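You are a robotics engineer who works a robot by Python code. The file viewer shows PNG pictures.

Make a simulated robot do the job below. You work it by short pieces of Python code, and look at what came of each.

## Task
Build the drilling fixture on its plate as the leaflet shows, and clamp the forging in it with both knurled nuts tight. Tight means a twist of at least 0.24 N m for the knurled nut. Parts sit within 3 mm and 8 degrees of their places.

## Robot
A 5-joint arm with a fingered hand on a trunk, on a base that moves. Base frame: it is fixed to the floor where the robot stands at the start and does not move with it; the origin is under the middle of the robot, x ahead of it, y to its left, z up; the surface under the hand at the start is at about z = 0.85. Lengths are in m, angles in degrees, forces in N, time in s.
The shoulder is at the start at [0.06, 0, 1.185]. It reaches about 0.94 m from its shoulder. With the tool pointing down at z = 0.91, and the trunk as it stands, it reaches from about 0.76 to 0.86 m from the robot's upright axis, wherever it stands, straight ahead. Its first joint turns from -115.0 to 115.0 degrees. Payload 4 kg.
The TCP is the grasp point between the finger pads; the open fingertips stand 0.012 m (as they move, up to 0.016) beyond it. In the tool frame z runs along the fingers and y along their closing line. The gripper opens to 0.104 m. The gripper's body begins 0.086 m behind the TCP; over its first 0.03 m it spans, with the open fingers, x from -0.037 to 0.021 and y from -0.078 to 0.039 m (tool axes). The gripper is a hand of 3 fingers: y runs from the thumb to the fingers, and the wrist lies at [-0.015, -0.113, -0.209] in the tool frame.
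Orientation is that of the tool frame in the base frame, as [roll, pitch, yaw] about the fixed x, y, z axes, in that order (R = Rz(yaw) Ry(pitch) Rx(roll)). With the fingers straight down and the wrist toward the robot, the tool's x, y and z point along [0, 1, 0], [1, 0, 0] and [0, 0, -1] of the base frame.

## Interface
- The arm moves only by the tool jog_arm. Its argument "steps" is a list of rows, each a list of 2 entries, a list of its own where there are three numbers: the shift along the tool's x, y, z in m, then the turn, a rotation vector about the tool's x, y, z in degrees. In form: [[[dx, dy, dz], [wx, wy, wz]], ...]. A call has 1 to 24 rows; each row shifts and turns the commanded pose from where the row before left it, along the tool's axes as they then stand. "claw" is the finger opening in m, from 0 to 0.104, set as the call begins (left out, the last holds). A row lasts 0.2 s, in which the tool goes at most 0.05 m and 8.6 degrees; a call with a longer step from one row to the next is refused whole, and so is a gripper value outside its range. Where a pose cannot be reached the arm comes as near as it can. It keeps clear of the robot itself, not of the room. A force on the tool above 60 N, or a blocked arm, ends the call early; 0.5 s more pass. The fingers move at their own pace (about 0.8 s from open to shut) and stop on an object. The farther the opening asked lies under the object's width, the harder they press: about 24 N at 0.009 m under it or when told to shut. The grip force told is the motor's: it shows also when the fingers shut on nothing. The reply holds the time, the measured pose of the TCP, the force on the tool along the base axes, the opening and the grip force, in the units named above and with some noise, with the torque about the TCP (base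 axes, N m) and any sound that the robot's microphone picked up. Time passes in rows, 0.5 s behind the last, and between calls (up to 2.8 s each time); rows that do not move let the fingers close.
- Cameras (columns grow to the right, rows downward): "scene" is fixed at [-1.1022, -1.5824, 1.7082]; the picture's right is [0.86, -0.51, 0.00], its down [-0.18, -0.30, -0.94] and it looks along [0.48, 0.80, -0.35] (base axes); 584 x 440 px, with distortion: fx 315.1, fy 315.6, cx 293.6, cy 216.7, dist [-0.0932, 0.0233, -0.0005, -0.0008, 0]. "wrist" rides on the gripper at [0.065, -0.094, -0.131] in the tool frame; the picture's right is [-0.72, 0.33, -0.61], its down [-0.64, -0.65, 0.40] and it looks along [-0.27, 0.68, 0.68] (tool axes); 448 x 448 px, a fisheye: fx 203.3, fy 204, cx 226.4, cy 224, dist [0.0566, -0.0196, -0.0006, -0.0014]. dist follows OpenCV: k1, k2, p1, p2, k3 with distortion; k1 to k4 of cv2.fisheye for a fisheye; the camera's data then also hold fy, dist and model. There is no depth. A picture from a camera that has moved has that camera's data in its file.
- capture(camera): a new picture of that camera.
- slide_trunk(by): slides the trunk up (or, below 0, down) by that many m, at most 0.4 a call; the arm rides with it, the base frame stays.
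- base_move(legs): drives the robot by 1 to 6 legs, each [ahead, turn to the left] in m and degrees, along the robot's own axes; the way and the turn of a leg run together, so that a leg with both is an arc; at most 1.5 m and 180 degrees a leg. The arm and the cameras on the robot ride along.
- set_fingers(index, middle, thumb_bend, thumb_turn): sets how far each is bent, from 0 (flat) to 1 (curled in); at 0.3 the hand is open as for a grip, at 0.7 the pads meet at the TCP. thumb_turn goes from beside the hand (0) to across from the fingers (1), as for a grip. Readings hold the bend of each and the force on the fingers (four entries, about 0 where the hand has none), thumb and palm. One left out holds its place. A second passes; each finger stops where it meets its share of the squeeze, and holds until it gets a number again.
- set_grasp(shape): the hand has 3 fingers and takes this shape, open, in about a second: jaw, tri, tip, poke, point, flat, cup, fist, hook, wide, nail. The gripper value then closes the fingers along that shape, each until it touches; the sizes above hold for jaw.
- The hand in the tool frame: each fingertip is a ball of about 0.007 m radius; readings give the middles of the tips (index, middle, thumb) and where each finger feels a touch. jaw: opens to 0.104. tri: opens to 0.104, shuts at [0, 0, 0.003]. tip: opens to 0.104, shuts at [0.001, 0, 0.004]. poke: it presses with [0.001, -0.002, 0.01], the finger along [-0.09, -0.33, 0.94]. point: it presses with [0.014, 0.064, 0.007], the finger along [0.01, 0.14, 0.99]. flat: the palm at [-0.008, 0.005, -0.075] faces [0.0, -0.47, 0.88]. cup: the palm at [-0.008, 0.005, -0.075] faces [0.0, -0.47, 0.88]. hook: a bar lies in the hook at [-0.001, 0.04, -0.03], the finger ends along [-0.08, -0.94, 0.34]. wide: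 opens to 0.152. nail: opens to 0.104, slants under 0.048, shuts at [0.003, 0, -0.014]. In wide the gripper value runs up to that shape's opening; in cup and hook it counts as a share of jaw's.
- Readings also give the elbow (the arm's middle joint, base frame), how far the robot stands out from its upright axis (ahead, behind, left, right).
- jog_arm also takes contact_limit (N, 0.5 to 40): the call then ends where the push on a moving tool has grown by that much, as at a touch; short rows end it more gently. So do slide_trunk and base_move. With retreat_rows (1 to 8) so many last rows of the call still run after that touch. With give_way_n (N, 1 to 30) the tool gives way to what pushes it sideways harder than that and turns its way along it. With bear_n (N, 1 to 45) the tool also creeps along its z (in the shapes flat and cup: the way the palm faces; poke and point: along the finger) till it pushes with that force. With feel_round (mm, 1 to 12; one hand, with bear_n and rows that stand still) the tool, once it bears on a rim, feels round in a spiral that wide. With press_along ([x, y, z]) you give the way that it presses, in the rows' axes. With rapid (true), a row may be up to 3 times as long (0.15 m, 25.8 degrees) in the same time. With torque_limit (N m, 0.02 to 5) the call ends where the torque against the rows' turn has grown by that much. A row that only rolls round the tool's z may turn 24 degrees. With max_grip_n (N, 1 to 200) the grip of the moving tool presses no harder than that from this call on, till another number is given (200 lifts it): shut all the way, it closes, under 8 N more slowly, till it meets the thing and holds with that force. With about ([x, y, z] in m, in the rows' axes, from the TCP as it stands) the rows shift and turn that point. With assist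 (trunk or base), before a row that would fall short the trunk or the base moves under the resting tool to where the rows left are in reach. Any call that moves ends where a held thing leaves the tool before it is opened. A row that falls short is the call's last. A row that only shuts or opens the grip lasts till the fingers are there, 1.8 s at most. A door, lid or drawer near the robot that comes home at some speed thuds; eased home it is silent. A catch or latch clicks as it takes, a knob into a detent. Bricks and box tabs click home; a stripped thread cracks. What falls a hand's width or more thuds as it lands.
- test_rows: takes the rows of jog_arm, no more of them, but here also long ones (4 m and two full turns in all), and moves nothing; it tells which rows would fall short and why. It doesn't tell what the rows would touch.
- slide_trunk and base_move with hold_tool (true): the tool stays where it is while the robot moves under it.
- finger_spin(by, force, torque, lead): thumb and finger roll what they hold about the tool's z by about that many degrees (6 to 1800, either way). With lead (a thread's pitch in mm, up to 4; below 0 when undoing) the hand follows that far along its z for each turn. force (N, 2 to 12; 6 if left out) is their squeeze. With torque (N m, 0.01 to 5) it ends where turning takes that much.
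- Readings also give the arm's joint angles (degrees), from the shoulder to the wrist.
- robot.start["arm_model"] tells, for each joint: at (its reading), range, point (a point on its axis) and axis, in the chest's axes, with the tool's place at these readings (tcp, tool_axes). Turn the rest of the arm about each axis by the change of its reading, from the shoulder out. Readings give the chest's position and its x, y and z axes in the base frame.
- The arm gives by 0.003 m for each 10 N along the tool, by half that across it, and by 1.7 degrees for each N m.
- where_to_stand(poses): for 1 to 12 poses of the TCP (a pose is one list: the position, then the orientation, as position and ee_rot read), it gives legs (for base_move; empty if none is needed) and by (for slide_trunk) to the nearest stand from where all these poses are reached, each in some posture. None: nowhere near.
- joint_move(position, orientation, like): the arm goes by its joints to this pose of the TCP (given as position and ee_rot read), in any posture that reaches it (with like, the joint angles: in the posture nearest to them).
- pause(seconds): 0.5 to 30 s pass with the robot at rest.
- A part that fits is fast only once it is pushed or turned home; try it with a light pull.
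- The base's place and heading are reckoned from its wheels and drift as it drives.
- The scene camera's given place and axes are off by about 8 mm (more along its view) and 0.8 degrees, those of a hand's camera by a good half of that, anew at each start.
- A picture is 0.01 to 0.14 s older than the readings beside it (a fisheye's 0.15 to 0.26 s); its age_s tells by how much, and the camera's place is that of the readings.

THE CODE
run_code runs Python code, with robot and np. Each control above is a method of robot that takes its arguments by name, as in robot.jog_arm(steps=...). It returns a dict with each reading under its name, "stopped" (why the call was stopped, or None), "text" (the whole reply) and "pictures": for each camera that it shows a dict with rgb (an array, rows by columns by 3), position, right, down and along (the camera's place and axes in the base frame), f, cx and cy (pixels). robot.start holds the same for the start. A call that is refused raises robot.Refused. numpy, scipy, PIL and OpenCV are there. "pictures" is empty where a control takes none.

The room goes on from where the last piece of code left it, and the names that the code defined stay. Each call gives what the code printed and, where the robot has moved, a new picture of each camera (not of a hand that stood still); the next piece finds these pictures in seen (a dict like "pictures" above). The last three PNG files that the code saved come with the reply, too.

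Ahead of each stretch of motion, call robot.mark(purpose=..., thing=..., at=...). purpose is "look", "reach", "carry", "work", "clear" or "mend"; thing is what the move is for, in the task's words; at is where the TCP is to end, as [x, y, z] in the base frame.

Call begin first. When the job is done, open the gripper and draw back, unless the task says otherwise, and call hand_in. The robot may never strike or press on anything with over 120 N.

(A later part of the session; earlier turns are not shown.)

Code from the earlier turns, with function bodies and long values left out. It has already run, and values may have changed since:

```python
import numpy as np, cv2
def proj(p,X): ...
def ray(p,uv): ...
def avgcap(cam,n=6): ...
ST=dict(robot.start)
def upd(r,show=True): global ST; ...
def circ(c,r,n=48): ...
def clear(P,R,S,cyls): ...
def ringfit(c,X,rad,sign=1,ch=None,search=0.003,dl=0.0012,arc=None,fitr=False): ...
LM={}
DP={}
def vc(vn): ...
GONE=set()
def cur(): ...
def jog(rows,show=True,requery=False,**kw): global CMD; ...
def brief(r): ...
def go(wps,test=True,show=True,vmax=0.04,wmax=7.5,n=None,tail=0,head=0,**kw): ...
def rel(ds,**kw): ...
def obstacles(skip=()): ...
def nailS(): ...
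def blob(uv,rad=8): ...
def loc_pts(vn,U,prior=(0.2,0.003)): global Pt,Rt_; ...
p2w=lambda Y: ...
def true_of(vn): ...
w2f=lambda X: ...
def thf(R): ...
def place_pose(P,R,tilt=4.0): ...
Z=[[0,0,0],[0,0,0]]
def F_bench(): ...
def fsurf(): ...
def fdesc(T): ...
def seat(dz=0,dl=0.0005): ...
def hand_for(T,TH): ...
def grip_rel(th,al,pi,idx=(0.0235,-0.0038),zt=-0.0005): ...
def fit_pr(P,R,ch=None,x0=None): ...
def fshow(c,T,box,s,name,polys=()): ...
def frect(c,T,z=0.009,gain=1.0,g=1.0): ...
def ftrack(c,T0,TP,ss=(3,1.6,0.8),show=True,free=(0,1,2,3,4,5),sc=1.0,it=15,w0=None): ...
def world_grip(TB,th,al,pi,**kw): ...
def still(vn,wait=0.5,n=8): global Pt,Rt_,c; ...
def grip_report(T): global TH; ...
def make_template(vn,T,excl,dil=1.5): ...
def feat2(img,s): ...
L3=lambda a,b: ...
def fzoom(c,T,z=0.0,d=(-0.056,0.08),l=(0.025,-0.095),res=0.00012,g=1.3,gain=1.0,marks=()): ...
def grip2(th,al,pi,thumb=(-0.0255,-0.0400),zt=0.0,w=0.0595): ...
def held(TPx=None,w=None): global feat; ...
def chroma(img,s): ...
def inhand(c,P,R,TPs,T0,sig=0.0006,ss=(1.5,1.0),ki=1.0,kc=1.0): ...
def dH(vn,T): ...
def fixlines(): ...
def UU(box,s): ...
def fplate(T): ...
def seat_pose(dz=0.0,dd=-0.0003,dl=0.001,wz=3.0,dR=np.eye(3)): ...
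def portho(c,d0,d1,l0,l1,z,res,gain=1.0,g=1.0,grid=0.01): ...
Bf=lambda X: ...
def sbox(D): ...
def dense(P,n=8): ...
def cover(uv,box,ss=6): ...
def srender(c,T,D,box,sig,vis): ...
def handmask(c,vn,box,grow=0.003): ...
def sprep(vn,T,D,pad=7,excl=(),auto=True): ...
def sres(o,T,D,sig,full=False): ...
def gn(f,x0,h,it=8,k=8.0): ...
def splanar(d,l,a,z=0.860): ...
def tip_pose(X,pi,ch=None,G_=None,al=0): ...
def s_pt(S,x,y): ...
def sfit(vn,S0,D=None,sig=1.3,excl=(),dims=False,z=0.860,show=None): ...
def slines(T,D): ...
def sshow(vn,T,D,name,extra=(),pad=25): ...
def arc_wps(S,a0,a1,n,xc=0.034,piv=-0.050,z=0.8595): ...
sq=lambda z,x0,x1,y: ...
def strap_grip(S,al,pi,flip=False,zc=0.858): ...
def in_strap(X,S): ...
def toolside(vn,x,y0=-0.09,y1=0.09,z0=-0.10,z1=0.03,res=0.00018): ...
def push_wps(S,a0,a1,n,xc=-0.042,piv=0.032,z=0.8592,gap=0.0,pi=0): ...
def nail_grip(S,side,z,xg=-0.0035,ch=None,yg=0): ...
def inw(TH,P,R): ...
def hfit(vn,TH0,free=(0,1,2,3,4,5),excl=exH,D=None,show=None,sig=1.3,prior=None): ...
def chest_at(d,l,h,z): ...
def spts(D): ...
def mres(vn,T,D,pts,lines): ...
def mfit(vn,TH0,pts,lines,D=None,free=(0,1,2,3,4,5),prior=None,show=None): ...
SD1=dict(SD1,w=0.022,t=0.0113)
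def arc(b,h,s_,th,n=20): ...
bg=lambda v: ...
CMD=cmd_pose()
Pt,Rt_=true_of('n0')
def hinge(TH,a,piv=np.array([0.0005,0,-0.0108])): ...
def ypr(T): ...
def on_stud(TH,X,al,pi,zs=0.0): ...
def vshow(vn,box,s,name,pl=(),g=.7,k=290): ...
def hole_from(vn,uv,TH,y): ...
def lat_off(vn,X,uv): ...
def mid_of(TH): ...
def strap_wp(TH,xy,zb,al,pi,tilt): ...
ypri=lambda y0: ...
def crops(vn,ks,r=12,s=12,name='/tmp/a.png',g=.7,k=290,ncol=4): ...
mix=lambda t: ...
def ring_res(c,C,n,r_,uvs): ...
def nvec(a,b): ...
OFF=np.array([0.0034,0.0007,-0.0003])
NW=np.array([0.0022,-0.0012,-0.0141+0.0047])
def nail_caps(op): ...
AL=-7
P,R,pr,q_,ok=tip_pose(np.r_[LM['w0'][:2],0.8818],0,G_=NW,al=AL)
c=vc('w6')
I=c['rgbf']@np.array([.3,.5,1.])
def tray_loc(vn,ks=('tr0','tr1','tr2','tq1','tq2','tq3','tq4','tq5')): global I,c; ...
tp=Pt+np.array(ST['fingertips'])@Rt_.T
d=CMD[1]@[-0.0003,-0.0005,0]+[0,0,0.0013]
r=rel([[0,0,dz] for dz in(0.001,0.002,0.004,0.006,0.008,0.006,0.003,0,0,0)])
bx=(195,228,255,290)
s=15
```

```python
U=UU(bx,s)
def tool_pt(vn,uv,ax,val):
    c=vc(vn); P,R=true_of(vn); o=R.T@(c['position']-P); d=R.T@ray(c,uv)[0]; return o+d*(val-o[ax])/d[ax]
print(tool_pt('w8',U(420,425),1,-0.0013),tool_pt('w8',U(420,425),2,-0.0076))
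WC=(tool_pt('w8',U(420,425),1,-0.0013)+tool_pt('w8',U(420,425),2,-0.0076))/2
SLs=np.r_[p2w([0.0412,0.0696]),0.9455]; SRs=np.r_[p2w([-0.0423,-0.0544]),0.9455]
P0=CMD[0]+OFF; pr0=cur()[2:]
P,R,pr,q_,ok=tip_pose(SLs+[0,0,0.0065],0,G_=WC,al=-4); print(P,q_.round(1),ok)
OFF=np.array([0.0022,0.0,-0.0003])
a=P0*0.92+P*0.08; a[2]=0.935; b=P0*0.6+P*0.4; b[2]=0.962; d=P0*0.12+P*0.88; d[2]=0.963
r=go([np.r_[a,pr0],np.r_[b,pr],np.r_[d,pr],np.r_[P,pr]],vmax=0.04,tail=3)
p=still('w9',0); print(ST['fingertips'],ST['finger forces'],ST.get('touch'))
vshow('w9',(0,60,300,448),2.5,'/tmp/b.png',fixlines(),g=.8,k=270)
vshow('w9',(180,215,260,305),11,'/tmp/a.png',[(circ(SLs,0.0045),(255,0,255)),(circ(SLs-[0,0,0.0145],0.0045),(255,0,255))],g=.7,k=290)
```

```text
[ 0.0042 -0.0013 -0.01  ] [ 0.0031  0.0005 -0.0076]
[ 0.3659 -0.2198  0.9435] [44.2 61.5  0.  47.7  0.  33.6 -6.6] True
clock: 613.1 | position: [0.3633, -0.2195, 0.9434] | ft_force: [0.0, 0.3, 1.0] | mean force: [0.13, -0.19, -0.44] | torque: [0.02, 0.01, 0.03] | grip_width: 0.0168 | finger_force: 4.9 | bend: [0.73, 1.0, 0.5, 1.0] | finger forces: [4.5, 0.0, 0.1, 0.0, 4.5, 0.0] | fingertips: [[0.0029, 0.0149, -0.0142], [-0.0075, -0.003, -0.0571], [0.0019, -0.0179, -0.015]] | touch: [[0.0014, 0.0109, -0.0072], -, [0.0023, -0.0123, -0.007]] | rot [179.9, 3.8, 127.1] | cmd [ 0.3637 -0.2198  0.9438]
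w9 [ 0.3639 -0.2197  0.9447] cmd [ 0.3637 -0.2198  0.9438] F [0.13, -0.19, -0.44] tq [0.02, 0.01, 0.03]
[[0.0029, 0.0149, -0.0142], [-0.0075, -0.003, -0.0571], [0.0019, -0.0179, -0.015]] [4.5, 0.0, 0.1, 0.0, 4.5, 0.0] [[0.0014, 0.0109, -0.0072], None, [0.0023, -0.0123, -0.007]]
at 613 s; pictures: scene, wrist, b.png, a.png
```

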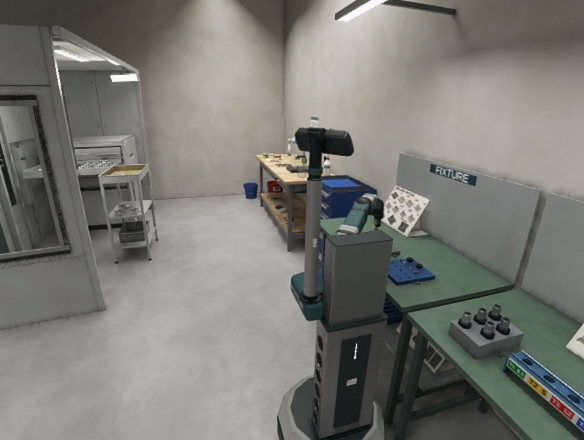

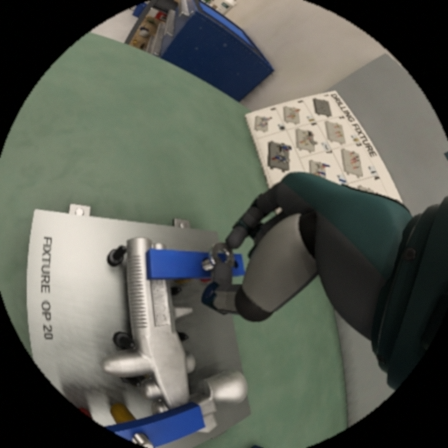

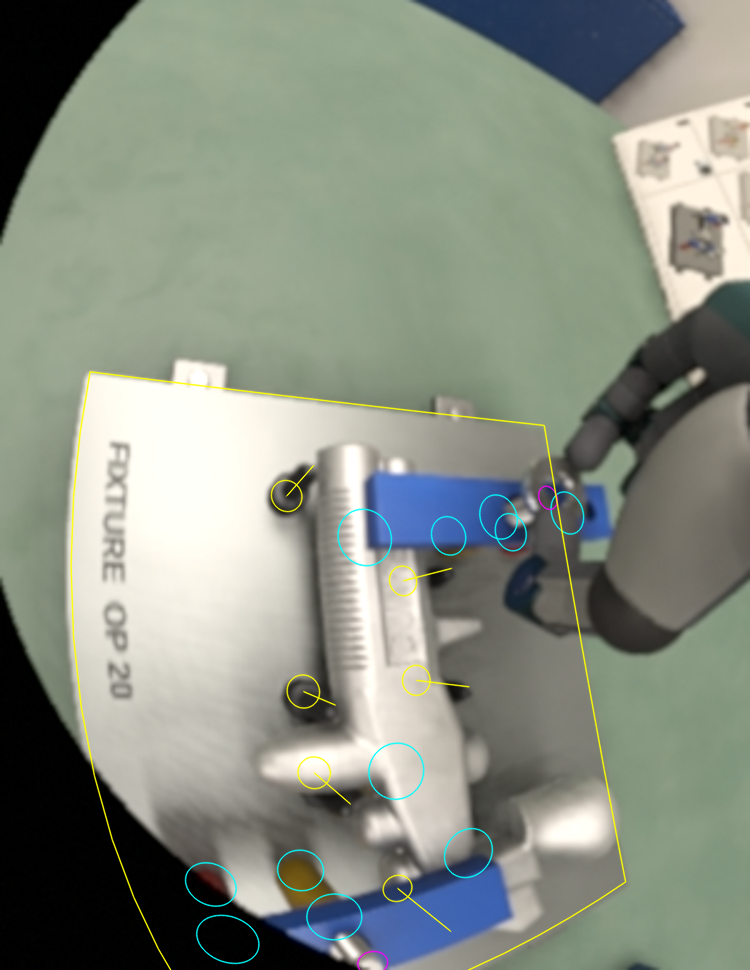

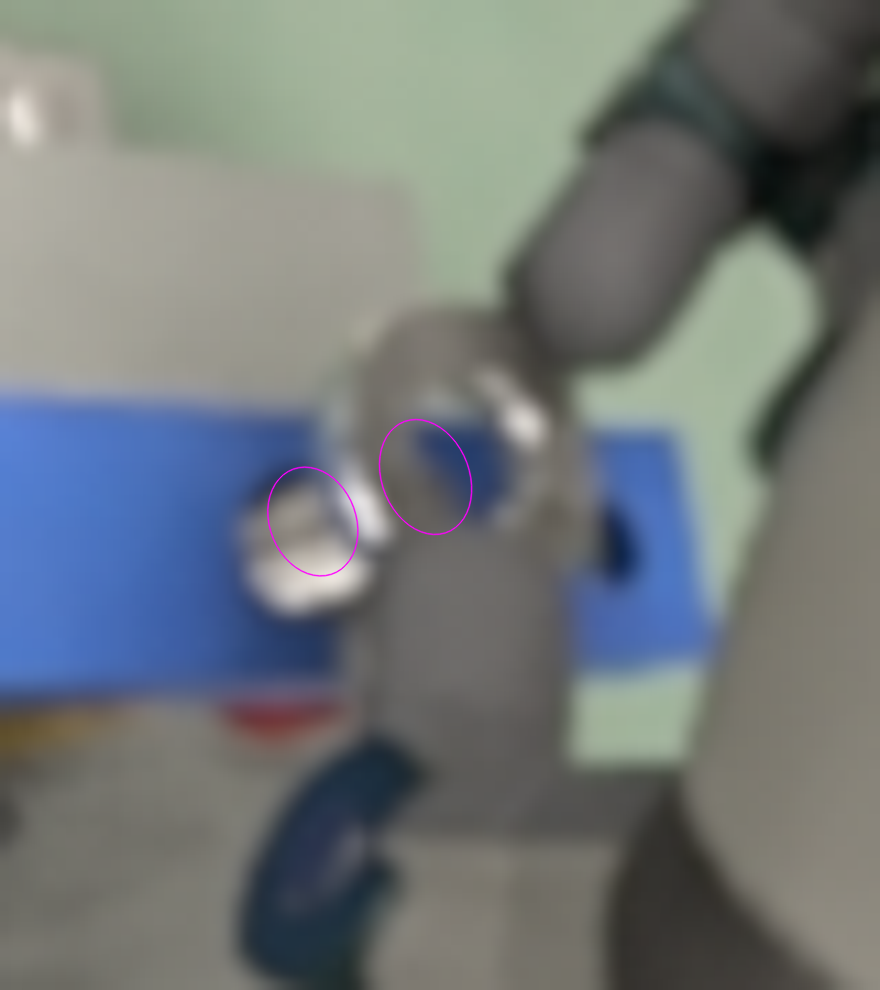

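```python
TL=splanar(0.0411,0.0693,-1.4,0.931); TR=splanar(-0.0425,-0.0540,179.4,0.931)
for nm,T in(('L',TL),('R',TR)):
    for k,v in spts(SD1).items(): LM[nm+k]=T[0]+T[1]@v
LM['SLs']=SLs; LM['SRs']=SRs
CU=crops('w9',['cBL','cTL','cTR','LV1','LV2','LV0','Lhh','Lh'],r=14,s=10,g=.8,k=260)
```

```text
at 613 s; pictures: a.png
```

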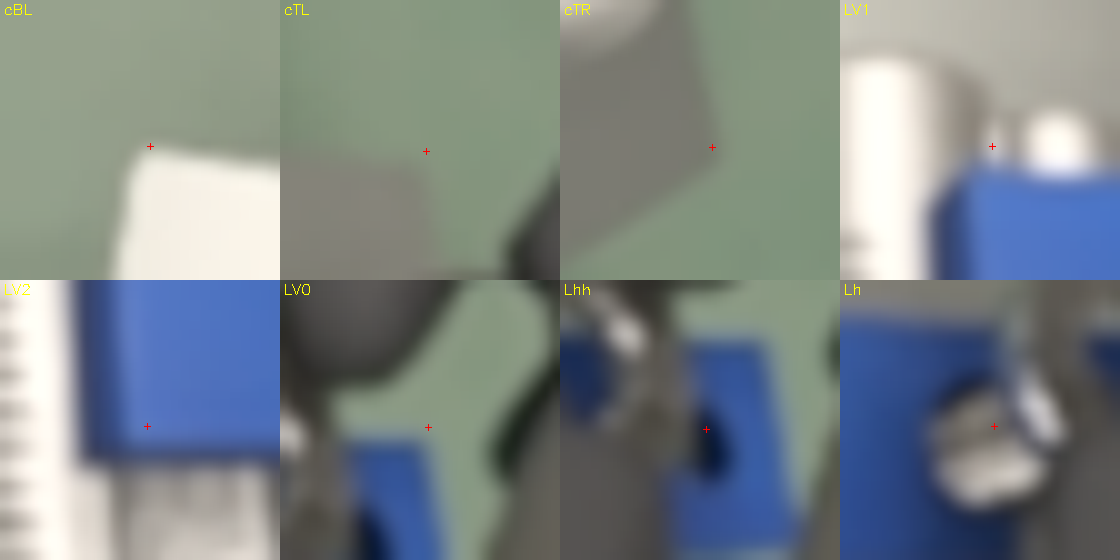

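```python
loc_pts('w9',{'cBL':CU('cBL',138,148),'cTL':CU('cTL',424,168),'cTR':CU('cTR',722,163),'LV1':CU('LV1',970,171),'LV2':CU('LV2',122,443),'LV0':CU('LV0',423,441),'Lhh':CU('Lhh',704,443),'Lh':CU('Lh',980,447)},prior=(0.3,0.004))
U9=UU((180,215,260,305),11)
vshow('w9',(195,235,245,285),18,'/tmp/a.png',[(circ(SLs,0.0045),(255,0,255)),(circ(SLs-[0,0,0.0145],0.0045),(255,0,255))]+[(Pt+(WC+[0,0,dz]+circ(np.zeros(3),r_))@Rt_.T,(255,255,0)) for r_ in(0.0053,0.012) for dz in(-0.0015,0.0015)],g=.7,k=290)
for W_ in(WC,tool_pt('w8',UU((195,228,255,290),15)(420,425),1,-0.0013),np.array([0.0018,-0.001,-0.0074])):
    X=Pt+Rt_@W_; print(W_,'stud-washer (tool axes)',((SLs-X)@Rt_*1e3).round(1),'level',((SLs-X)*1e3).round(1))
```

```text
[1.74 0.57 0.92 0.69 0.43 0.03 0.49 0.44] [0.37 0.41 0.14] [ 2.2  0.9 -0.2] true [ 0.3661 -0.2187  0.9445] OFF [2.4 1.1 0.7]
[ 0.0037 -0.0004 -0.0088] stud-washer (tool axes) [-0.2 -0.8  7.6] level [-0.3 -1.  -7.6]
[ 0.0042 -0.0013 -0.01  ] stud-washer (tool axes) [-0.7  0.1  8.8] level [ 0.8 -0.9 -8.8]
[ 0.0018 -0.001  -0.0074] stud-washer (tool axes) [ 1.7 -0.2  6.2] level [-1.   0.9 -6.3]
at 613 s; pictures: a.png
```

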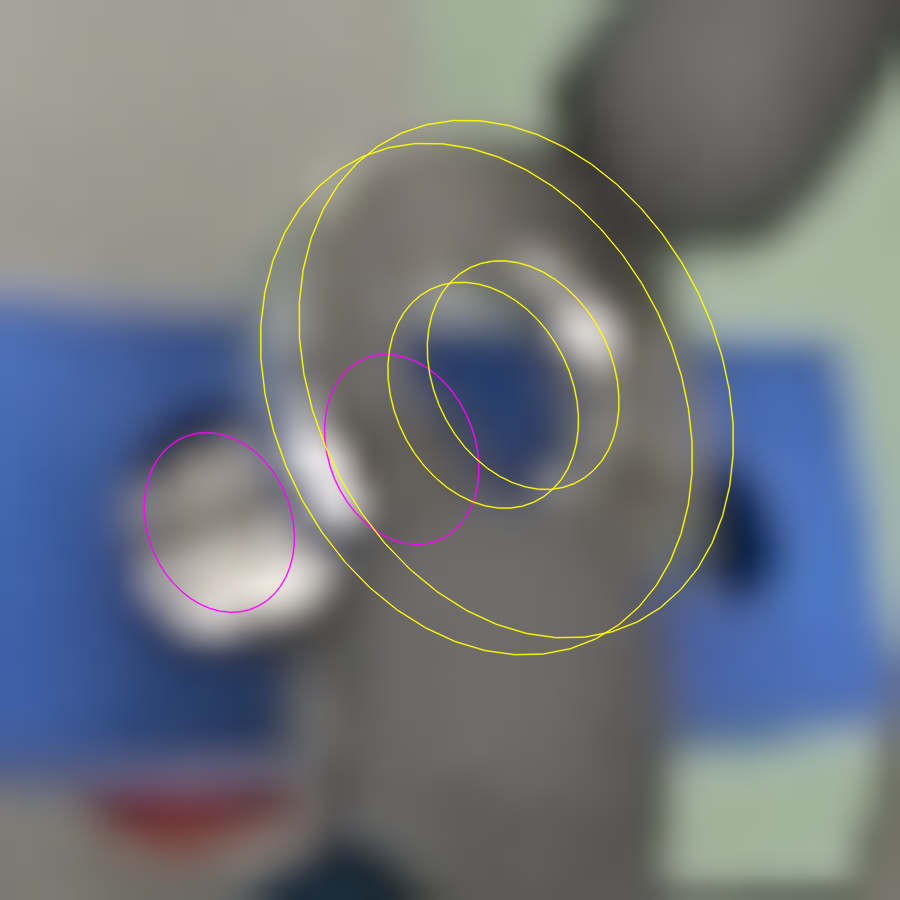

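```python
Uz=UU((195,235,245,285),18)
WC2=tool_pt('w9',Uz(490,380),1,-0.0004); X=Pt+Rt_@WC2; d=SLs-X; print(WC2,d*1e3)
dd=np.r_[d[:2],0]; h=-d[2]-0.0015
rows=[dd*.6+[0,0,-(h-0.002)*.5],dd*.4+[0,0,-(h-0.002)*.5]]+[[0,0,-0.001]]*6+[[0,0,-0.0015]]*8
r=rel(rows,contact_limit=2)
p=still('w10',0.5); print(ST['fingertips'],ST['finger forces'],ST.get('touch'))
vshow('w10',(185,225,255,295),13,'/tmp/a.png',g=.7,k=290)
```

```text
[ 0.0042 -0.0004 -0.0084] [ 0.0452 -1.3721 -7.1732]
clock: 614.7 | position: [0.3623, -0.2212, 0.9395] | ft_force: [-1.0, -1.0, -0.6] | torque: [-0.04, 0.01, -0.02] | grip_width: 0.0168 | finger_force: 5.4 | bend: [0.73, 1.0, 0.5, 1.0] | finger forces: [4.5, 0.0, 0.2, 0.1, 5.5, 0.1] | fingertips: [[0.0029, 0.0149, -0.0142], [-0.0075, -0.003, -0.0571], [0.002, -0.0178, -0.0139]] | touch: [[0.0013, 0.0109, -0.0079], -, [0.0017, -0.0117, -0.009]] | stopped in row 5: the force on the tool changed by as much as was asked; the commanded pose now lies on the row's line, as far along as the tool got | rot [179.9, 3.8, 127.1] | cmd [ 0.3642 -0.2206  0.9388]
w10 [ 0.3623 -0.2212  0.9393] cmd [ 0.3642 -0.2206  0.9388] F [-0.17, -0.72, -0.28] tq [0.0, 0.02, 0.01]
[[0.0029, 0.0149, -0.0142], [-0.0075, -0.003, -0.0571], [0.002, -0.0178, -0.0139]] [4.4, 0.1, 0.0, 0.0, 5.7, 0.0] [[0.0014, 0.0111, -0.0072], None, [0.0018, -0.0114, -0.0077]]
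at 615 s; pictures: scene, wrist, a.png
```

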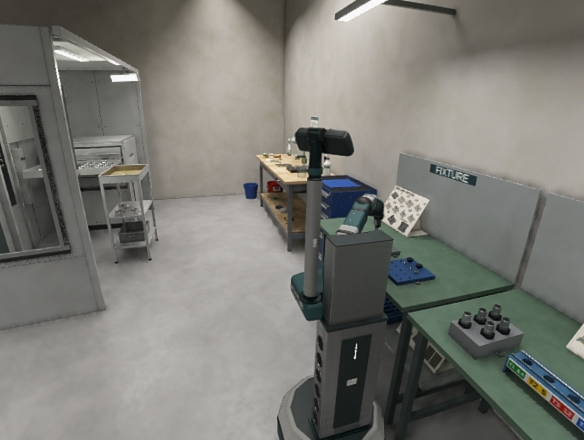

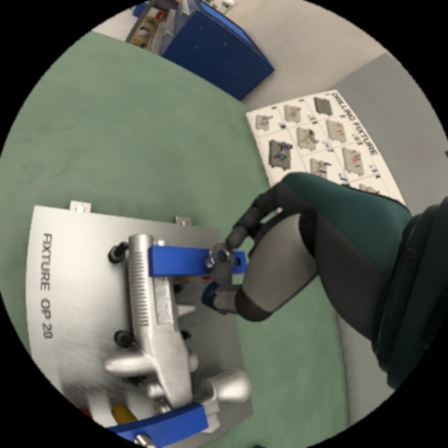

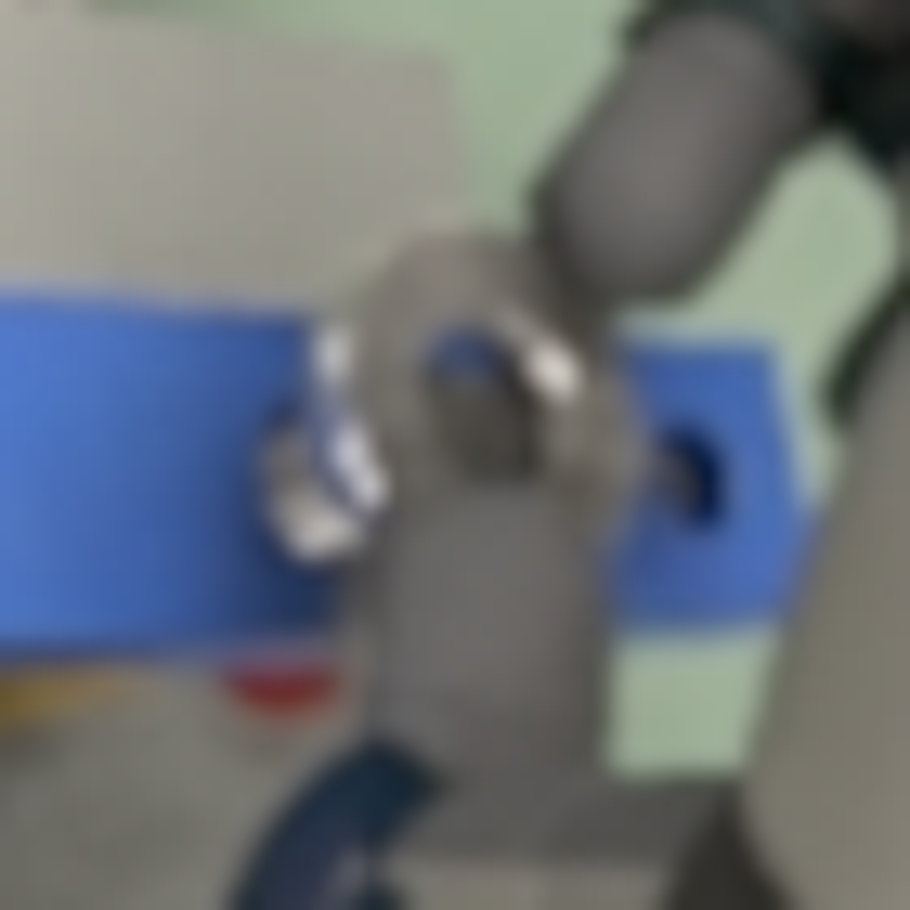

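```python
dd=CMD[1]@[-0.0004,-0.0008,0]; dd[2]=0
r=rel([dd+[0,0,-0.0003]]+[[0,0,-0.001]]*4+[[0,0,-0.0016]]*7,contact_limit=3)
p=still('w11',0.5); print(ST['fingertips'],ST['finger forces'],ST.get('touch'))
vshow('w11',(185,225,255,295),13,'/tmp/a.png',g=.7,k=290)
```

```text
clock: 616.7 | position: [0.3627, -0.22, 0.9361] | ft_force: [-2.4, -3.5, 0.9] | torque: [0.04, 0.0, 0.01] | grip_width: 0.0169 | finger_force: 5.0 | bend: [0.73, 1.0, 0.5, 1.0] | finger forces: [3.4, 0.0, 0.0, 0.0, 6.8, 0.0] | fingertips: [[0.0033, 0.0149, -0.0134], [-0.0075, -0.003, -0.0571], [0.002, -0.0188, -0.0153]] | touch: [[0.0007, 0.0106, -0.0079], -, [0.0029, -0.012, -0.008]] | stopped in row 5: the force on the tool changed by as much as was asked; the commanded pose now lies on the row's line, as far along as the tool got | rot [180.0, 3.8, 127.1] | cmd [ 0.3643 -0.2212  0.9361]
w11 [ 0.3626 -0.2213  0.9362] cmd [ 0.3643 -0.2212  0.9361] F [-1.8, -3.72, 0.61] tq [0.02, 0.02, 0.0]
[[0.0033, 0.0149, -0.0134], [-0.0075, -0.003, -0.0571], [0.002, -0.0188, -0.0153]] [3.5, 0.1, 0.0, 0.2, 6.9, 0.0] [[0.0002, 0.0114, -0.0086], None, [0.0016, -0.0113, -0.0078]]
at 617 s; pictures: scene, wrist, a.png
```

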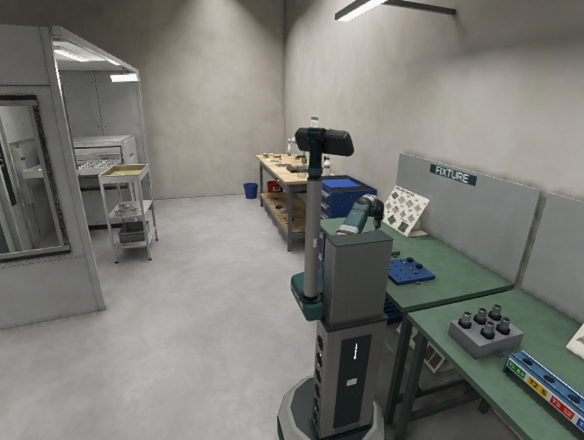

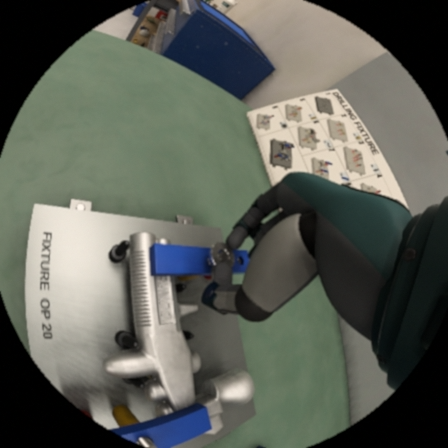

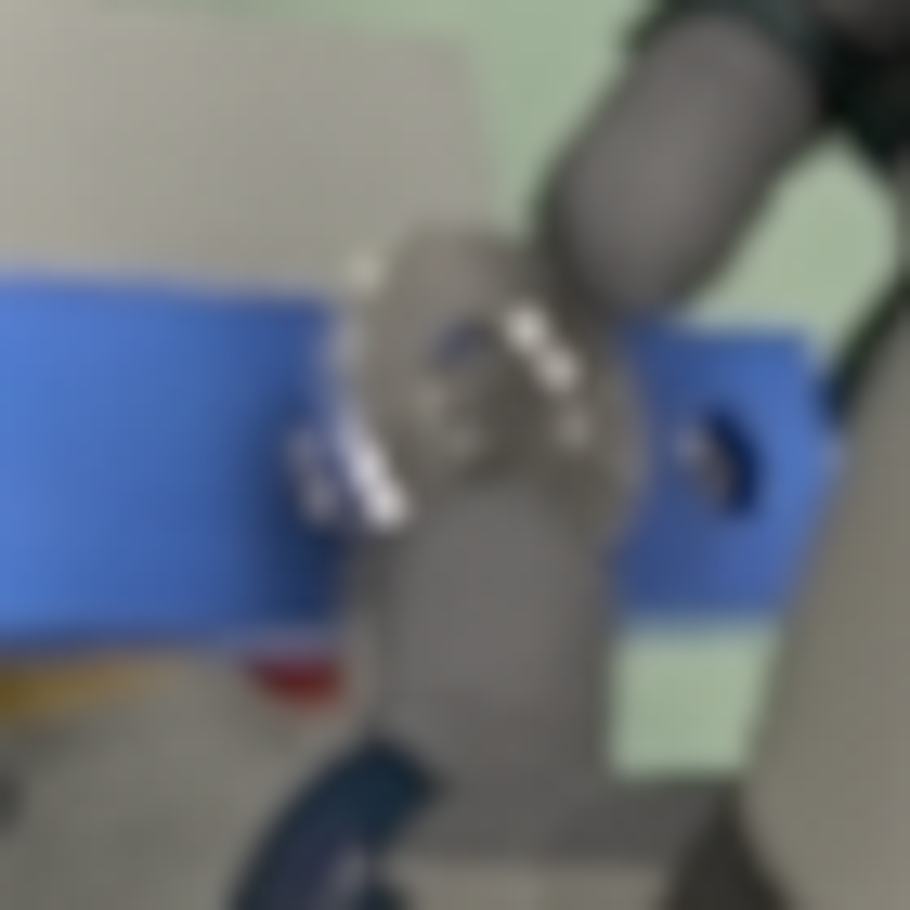

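```python
r=rel([[-0.0006,-0.0012,-0.0005]]+[[0,0,-0.0016]]*4,contact_limit=6)
r=rel([[0,0,-0.0012]]*5,contact_limit=3.0)
p=still('w12',0.5); print(ST['fingertips'],ST['finger forces'],ST.get('touch'))
vshow('w12',(185,225,255,295),13,'/tmp/a.png',g=.7,k=290)
```

```text
clock: 618.7 | position: [0.3627, -0.2225, 0.9294] | ft_force: [-0.6, 0.0, 0.5] | torque: [0.01, 0.0, -0.01] | grip_width: 0.0168 | finger_force: 4.9 | bend: [0.73, 1.0, 0.5, 1.0] | finger forces: [4.0, 0.0, 0.0, 0.0, 5.0, 0.0] | fingertips: [[0.0033, 0.0149, -0.0134], [-0.0075, -0.003, -0.0571], [0.0022, -0.0166, -0.0157]] | touch: [[0.0008, 0.0116, -0.0083], -, [0.0016, -0.0121, -0.0081]] | rot [179.9, 3.8, 127.1] | cmd [ 0.3637 -0.2224  0.9292]
clock: 620.4 | position: [0.3626, -0.2214, 0.9258] | ft_force: [0.3, -1.0, 0.4] | torque: [0.01, 0.0, -0.02] | grip_width: 0.017 | finger_force: 5.2 | bend: [0.73, 1.0, 0.5, 1.0] | finger forces: [4.9, 0.0, 0.1, 0.1, 4.7, 0.0] | fingertips: [[0.0026, 0.0163, -0.0132], [-0.0075, -0.003, -0.0571], [0.0031, -0.0169, -0.0149]] | touch: [[0.0006, 0.0111, -0.008], -, [0.0031, -0.0125, -0.0085]] | stopped in row 5: the force on the tool changed by as much as was asked; the commanded pose now lies on the row's line, as far along as the tool got | rot [179.8, 3.8, 127.1] | cmd [ 0.3631 -0.2224  0.9257]
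w12 [ 0.364  -0.2216  0.9259] cmd [ 0.3631 -0.2224  0.9257] F [0.25, -0.34, 0.42] tq [-0.04, -0.01, -0.02]
[[0.0028, 0.0148, -0.0125], [-0.0075, -0.003, -0.0571], [0.0027, -0.0187, -0.0152]] [5.4, 0.1, 0.0, 0.0, 5.0, 0.1] [[0.0014, 0.0116, -0.0081], None, [0.0024, -0.0119, -0.0081]]
at 621 s; pictures: scene, wrist, a.png
```

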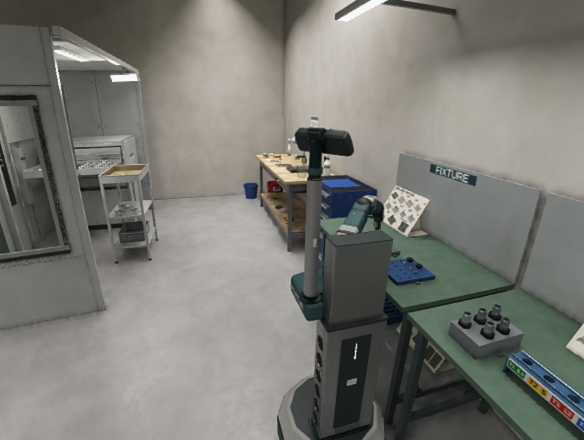

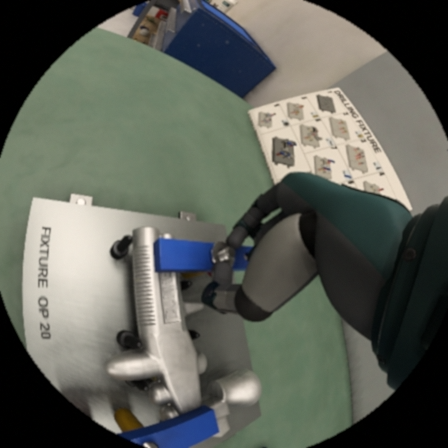

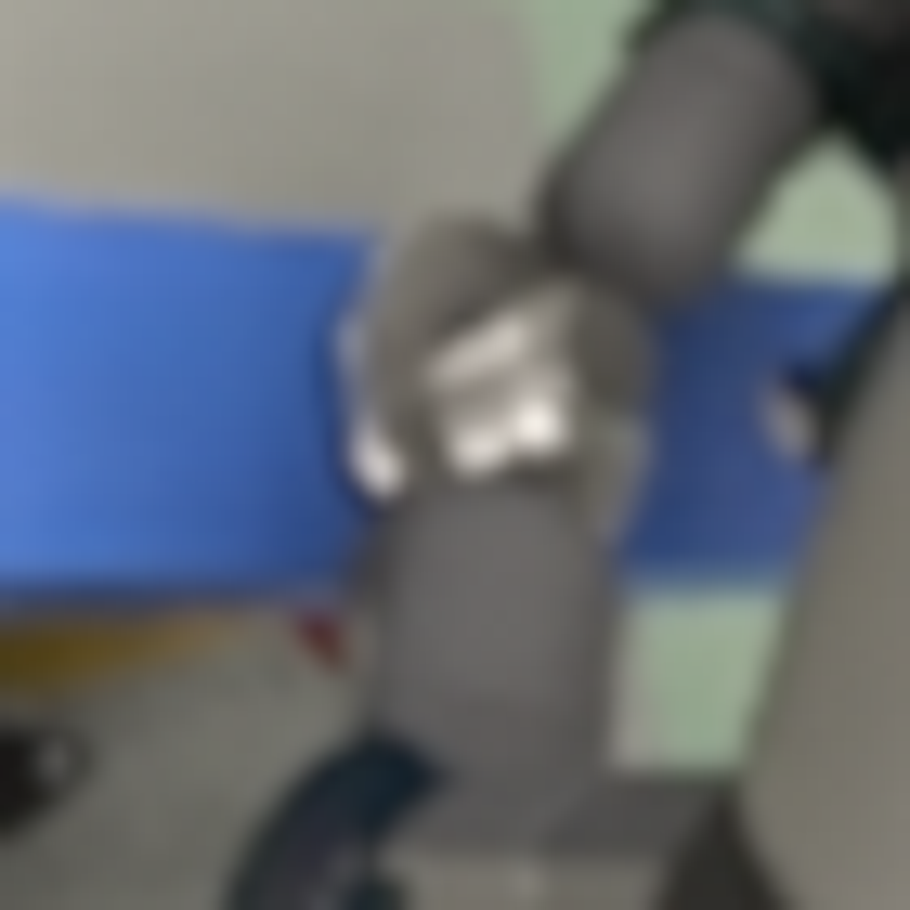

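```python
SLc=CMD[0]+CMD[1]@WC2; print('stud in commanded frame',SLc,SLs-SLc)
robot.mark(purpose='clear',thing='washer',at=[float(x) for x in CMD[0]+[0,0,0.035]])
r=rel([[0,0,0],[0,0,0],[0,0,0.003],[0,0,0.007],[0,0,0.011],[0,0,0.011]],claw=0.032)
p=seenL=avgcap('wrist',2)
GONE=set(GONE)|{'w0'}
OFF=np.array([0.0031,0.0,-0.0002]); NW=np.array([0.0025,-0.0008,-0.0080])
P,R,pr,q_,ok=tip_pose(np.r_[LM['w1'][:2],0.8825],0,G_=NW,al=-2); print(P,q_.round(1),ok,clear(P,R,nail_caps(0.032),obstacles(('w1',))))
robot.mark(purpose='reach',thing='washer',at=[float(x) for x in P])
P0=CMD[0]+OFF; H=P+[0,0,0.016]
a=P0*0.85+H*0.15; a[2]=0.965; b=P0*0.45+H*0.55; b[2]=0.955; d=P0*0.06+H*0.94; d[2]=0.915
r=go([np.r_[a,pr],np.r_[b,pr],np.r_[d,pr],np.r_[H,pr]],vmax=0.045,tail=3)
p=still('x0',0); tray_loc('x0',('tr0','tr1','tr2','tq2','tq3','tq4','tq5'))
X,sc_,r_=ringfit(c,LM['w1']+[0,0,0.0005],0.012,sign=-1,ch=(1,.5,0)); print((X-LM['w1'])*1e3,sc_)
vshow('x0',(180,225,260,305),11,'/tmp/a.png',[(circ(LM['w1']+[0,0,0.0005],0.012),(255,255,0))],g=.6,k=320)
```

```text
stud in commanded frame [ 0.3599 -0.2189  0.9338] [0.0031 0.0022 0.0117]
clock: 623.1 | position: [0.3611, -0.2228, 0.9577] | ft_force: [0.5, 0.2, 0.3] | torque: [0.01, -0.01, -0.02] | grip_width: 0.0309 | finger_force: 0.0 | bend: [0.7, 0.93, 0.5, 1.0] | finger forces: [0.1, 0.0, 0.0, 0.1, 0.0, 0.1] | fingertips: [[0.0019, 0.0222, -0.0131], [-0.0083, -0.0036, -0.0475], [0.0019, -0.0241, -0.0157]] | rot [-179.9, 4.0, 127.3] | cmd [ 0.3631 -0.2224  0.9577]
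[ 0.2514 -0.6558  0.8746] [ 79.2  32.5   0.  117.3   0.   -6.8  -3.3] True (np.float64(0.017082749642880347), 'n1')
clock: 626.8 | position: [0.2482, -0.6586, 0.8896] | ft_force: [-0.3, 0.3, 0.5] | mean force: [-0.08, 0.36, 0.24] | torque: [0.02, 0.01, 0.01] | grip_width: 0.0309 | finger_force: 0.1 | bend: [0.7, 0.93, 0.5, 1.0] | finger forces: [0.0, 0.0, 0.0, 0.0, 0.1, 0.0] | fingertips: [[0.0019, 0.0222, -0.0131], [-0.0083, -0.0036, -0.0475], [0.0019, -0.0241, -0.0157]] | rot [-179.8, 2.1, 89.6] | cmd [ 0.2483 -0.6558  0.8908]
x0 [ 0.2487 -0.6584  0.8899] cmd [ 0.2483 -0.6558  0.8908] F [-0.08, 0.36, 0.24] tq [0.02, 0.01, 0.01]
[0.18 0.14 0.4  0.15 0.12 0.17 0.16] [ 0.35 -0.1  -0.01] [ 3.4 -0.1 -1.1] true [ 0.252  -0.6586  0.8887] OFF [ 3.7 -2.7 -2.1]
[0.18 0.14 0.4  0.15 0.12 0.17 0.16] [ 0.35 -0.1  -0.01] [ 3.4 -0.1 -1.1] true [ 0.252  -0.6586  0.8887] OFF [ 3.7 -2.7 -2.1]
[-1.3957  1.1145  0.5   ] 4.266743183135986
at 627 s; pictures: scene, wrist, a.png
```

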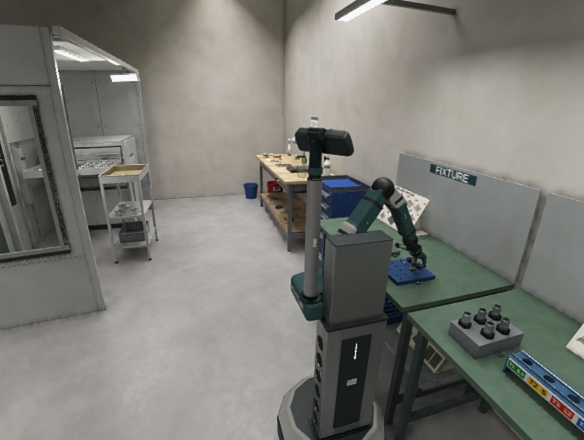

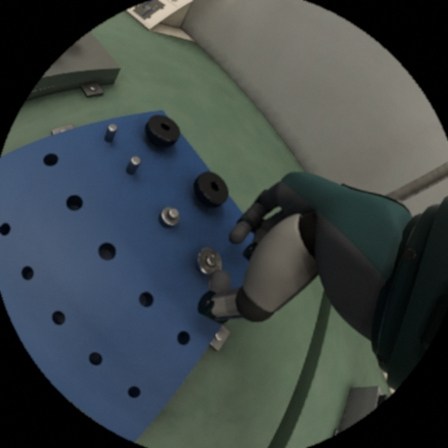

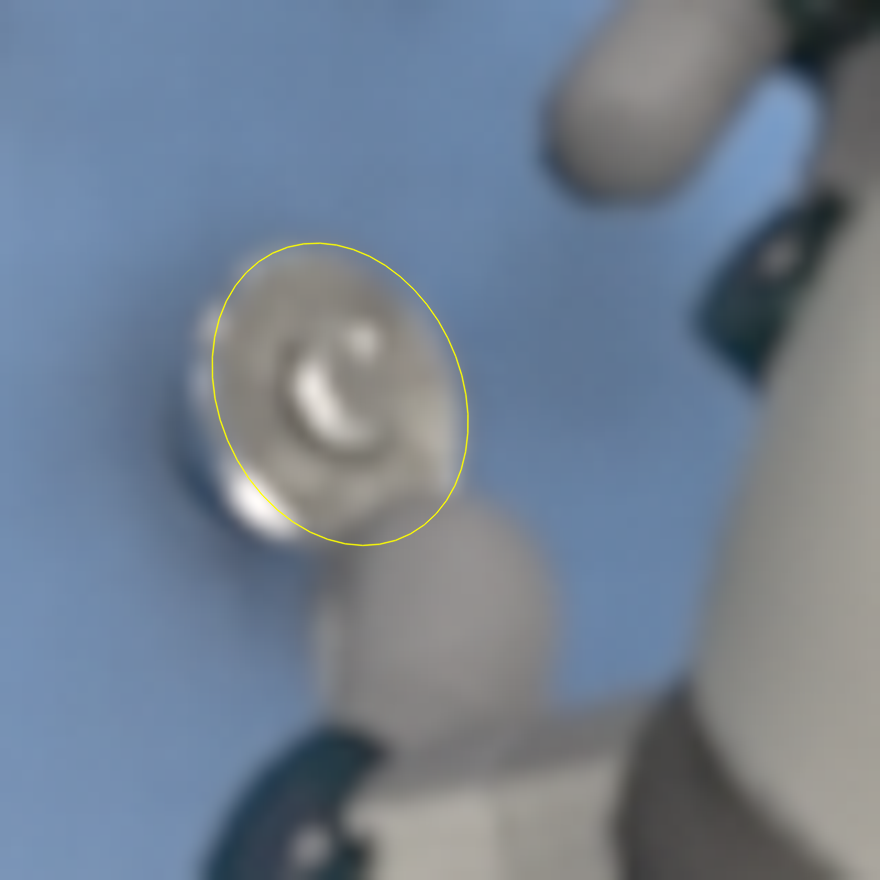

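```python
OFF=np.array([0.0036,-0.0014,-0.001])
P,R,pr,q_,ok=tip_pose(np.r_[LM['w1'][:2]+[-0.0003,0.0002],0.8823],0,G_=NW,al=-2)
r=go([np.r_[P,pr]],vmax=0.003,contact_limit=3,tail=2)
p=still('x1',0); tray_loc('x1',('tr0','tr1','tr2','tq2','tq3','tq4','tq5'))
print('want',P,'true',Pt,'error in tool axes',((P-Pt)@Rt_*1e3).round(1))
vshow('x1',(190,215,270,305),10,'/tmp/a.png',[(circ(LM['w1'],0.012),(255,255,0))],g=.6,k=320)
vshow('w6',(190,215,270,305),10,'/tmp/b.png',[(circ(LM['w0'],0.012),(255,255,0))],g=.6,k=320)
```

```text
clock: 628.6 | position: [0.2462, -0.6544, 0.876] | ft_force: [0.2, -0.3, -0.4] | mean force: [-0.08, -0.17, -0.31] | torque: [0.01, -0.01, -0.01] | grip_width: 0.0309 | finger_force: 0.1 | bend: [0.7, 0.93, 0.5, 1.0] | finger forces: [0.0, 0.0, 0.0, 0.1, 0.1, 0.0] | fingertips: [[0.0019, 0.0222, -0.0131], [-0.0083, -0.0036, -0.0475], [0.0019, -0.0241, -0.0157]] | rot [-179.8, 1.9, 89.8] | cmd [ 0.2475 -0.6542  0.8754]
x1 [ 0.2466 -0.6552  0.8762] cmd [ 0.2475 -0.6542  0.8754] F [-0.08, -0.17, -0.31] tq [0.01, -0.01, -0.01]
[0.09 0.27 0.52 0.09 0.38 0.23 0.15] [ 0.45 -0.11  0.07] [ 3.4  0.6 -1.5] true [ 0.25   -0.6546  0.8747] OFF [ 2.5 -0.4 -0.7]
[0.09 0.27 0.52 0.09 0.38 0.23 0.15] [ 0.45 -0.11  0.07] [ 3.4  0.6 -1.5] true [ 0.25   -0.6546  0.8747] OFF [ 2.5 -0.4 -0.7]
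want [ 0.2511 -0.6556  0.8744] true [ 0.25   -0.6546  0.8747] error in tool axes [-1.   1.1  0.3]
at 629 s; pictures: scene, wrist, a.png, b.png
```

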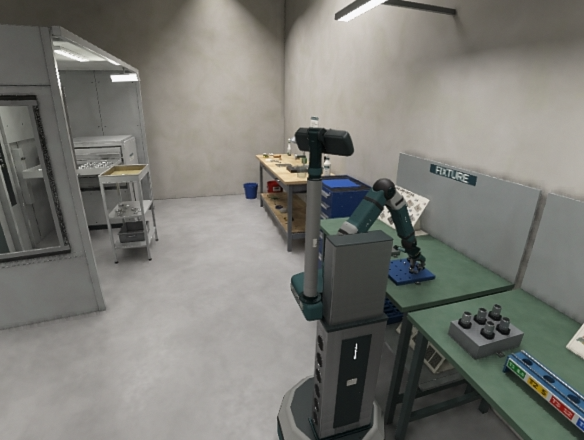

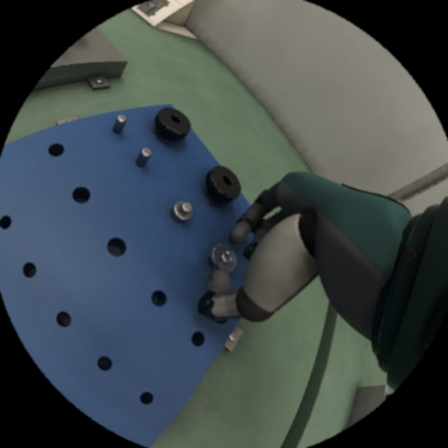

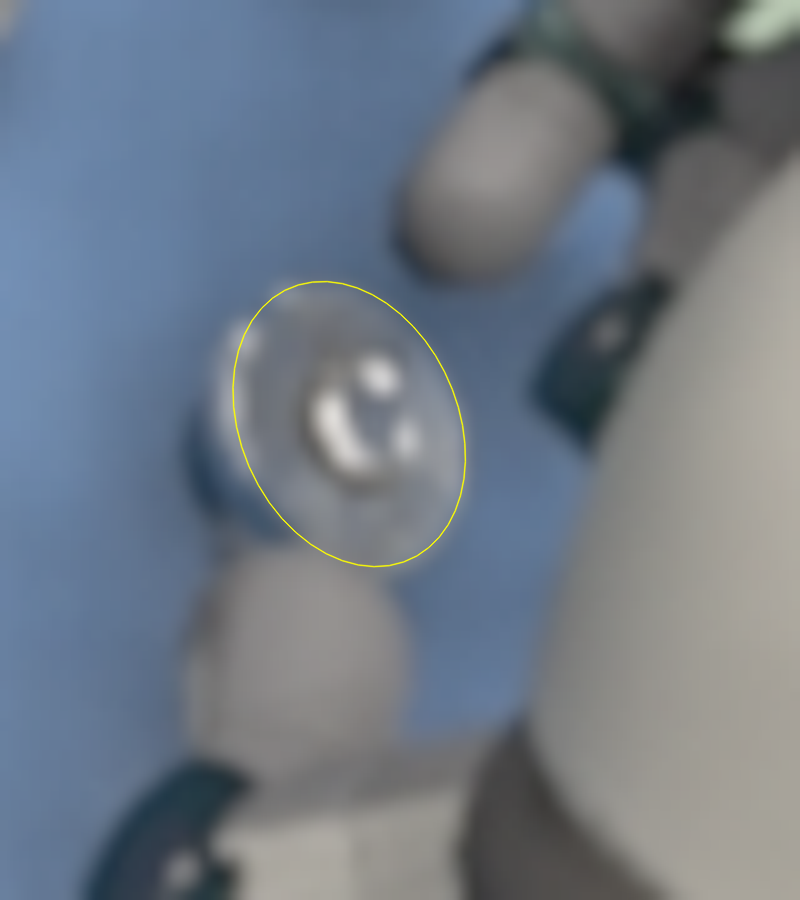

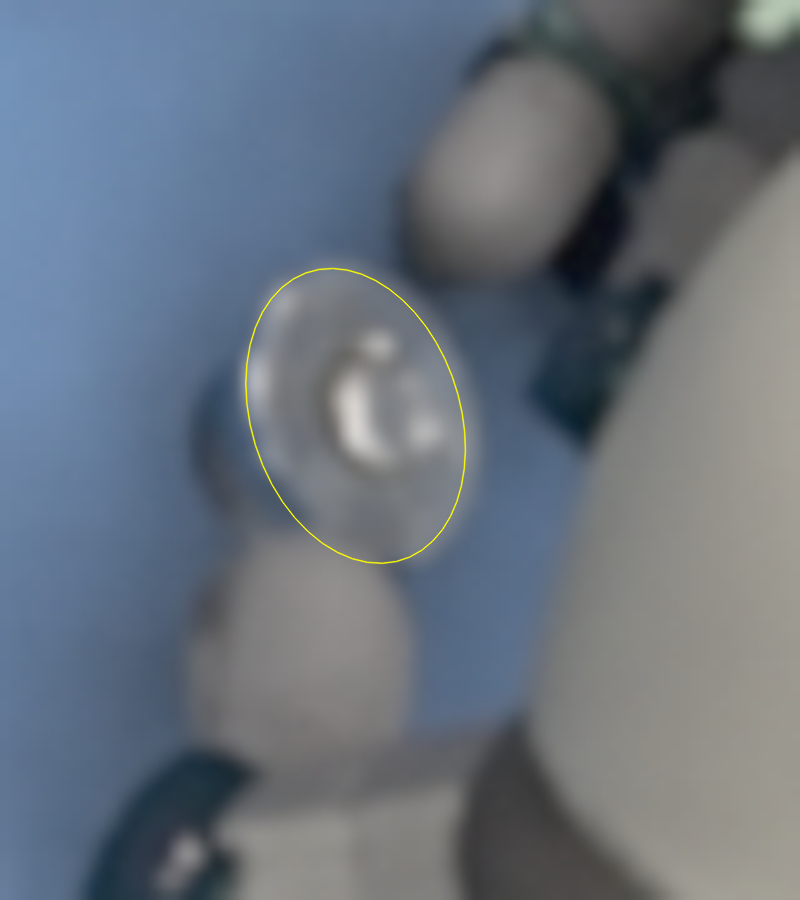

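```python
d=CMD[1]@[-0.001,0.0003,0]+[0,0,-0.0002]
r=rel([d]+[[0,0,0]]*5,claw=0.0,max_grip_n=5)
if ST['finger_force']<3.5: r=jog([Z]*3)
print(ST['fingertips'],ST['finger forces'],ST.get('touch'))
t=r.get('touch'); ok_=t and t[0] and t[2] and 0.021<t[0][1]-t[2][1]<0.027 and max(t[0][2],t[2][2])<-0.0065
if ok_:
    robot.mark(purpose='carry',thing='washer',at=[float(x) for x in SRs-[0,0,0.02]])
    r=rel([[0,0,dz] for dz in(0.001,0.002,0.004,0.006,0.008,0.006,0.003,0,0)])
p=still('x2',0); print(ST['fingertips'],ST['finger forces'],ST.get('touch'))
bx=(195,228,255,290); s=15
vshow('x2',bx,s,'/tmp/a.png',g=.6,k=320)
```

```text
clock: 630.3 | position: [0.2468, -0.6552, 0.8764] | ft_force: [0.3, -0.4, 2.2] | mean force: [-0.21, -0.16, 1.47] | torque: [0.02, 0.01, 0.02] | grip_width: 0.0161 | finger_force: 4.9 | bend: [0.73, 0.97, 0.5, 1.0] | finger forces: [6.3, 0.0, 0.1, 0.1, 6.7, 0.1] | fingertips: [[0.0036, 0.0155, -0.013], [-0.0081, -0.0038, -0.0537], [0.0023, -0.0177, -0.0137]] | touch: [[0.0018, 0.0101, -0.0078], -, [0.0005, -0.0124, -0.0073]] | rot [-179.9, 1.9, 89.8] | cmd [ 0.2478 -0.6552  0.8752]
[[0.0036, 0.0155, -0.013], [-0.0081, -0.0038, -0.0537], [0.0023, -0.0177, -0.0137]] [6.3, 0.0, 0.1, 0.1, 6.7, 0.1] [[0.0018, 0.0101, -0.0078], None, [0.0005, -0.0124, -0.0073]]
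clock: 632.2 | position: [0.2475, -0.6552, 0.9049] | ft_force: [0.2, -0.2, -0.1] | mean force: [0.25, -0.3, -0.02] | torque: [-0.01, -0.02, -0.04] | grip_width: 0.0161 | finger_force: 5.2 | bend: [0.73, 1.0, 0.5, 1.0] | finger forces: [5.6, 0.0, 0.0, 0.0, 5.6, 0.1] | fingertips: [[0.0036, 0.0155, -0.013], [-0.009, -0.003, -0.0567], [0.0023, -0.0177, -0.0137]] | touch: [[0.0014, 0.0094, -0.0071], -, [-0.0001, -0.0132, -0.0064]] | rot [-179.8, 1.9, 89.8] | cmd [ 0.2478 -0.6552  0.9052]
x2 [ 0.2483 -0.6562  0.9056] cmd [ 0.2478 -0.6552  0.9052] F [0.25, -0.3, -0.02] tq [-0.01, -0.02, -0.04]
[[0.0036, 0.0155, -0.013], [-0.009, -0.003, -0.0567], [0.0023, -0.0177, -0.0137]] [5.6, 0.0, 0.0, 0.0, 5.6, 0.1] [[0.0014, 0.0094, -0.0071], None, [-0.0001, -0.0132, -0.0064]]
at 632 s; pictures: scene, wrist, a.png
```

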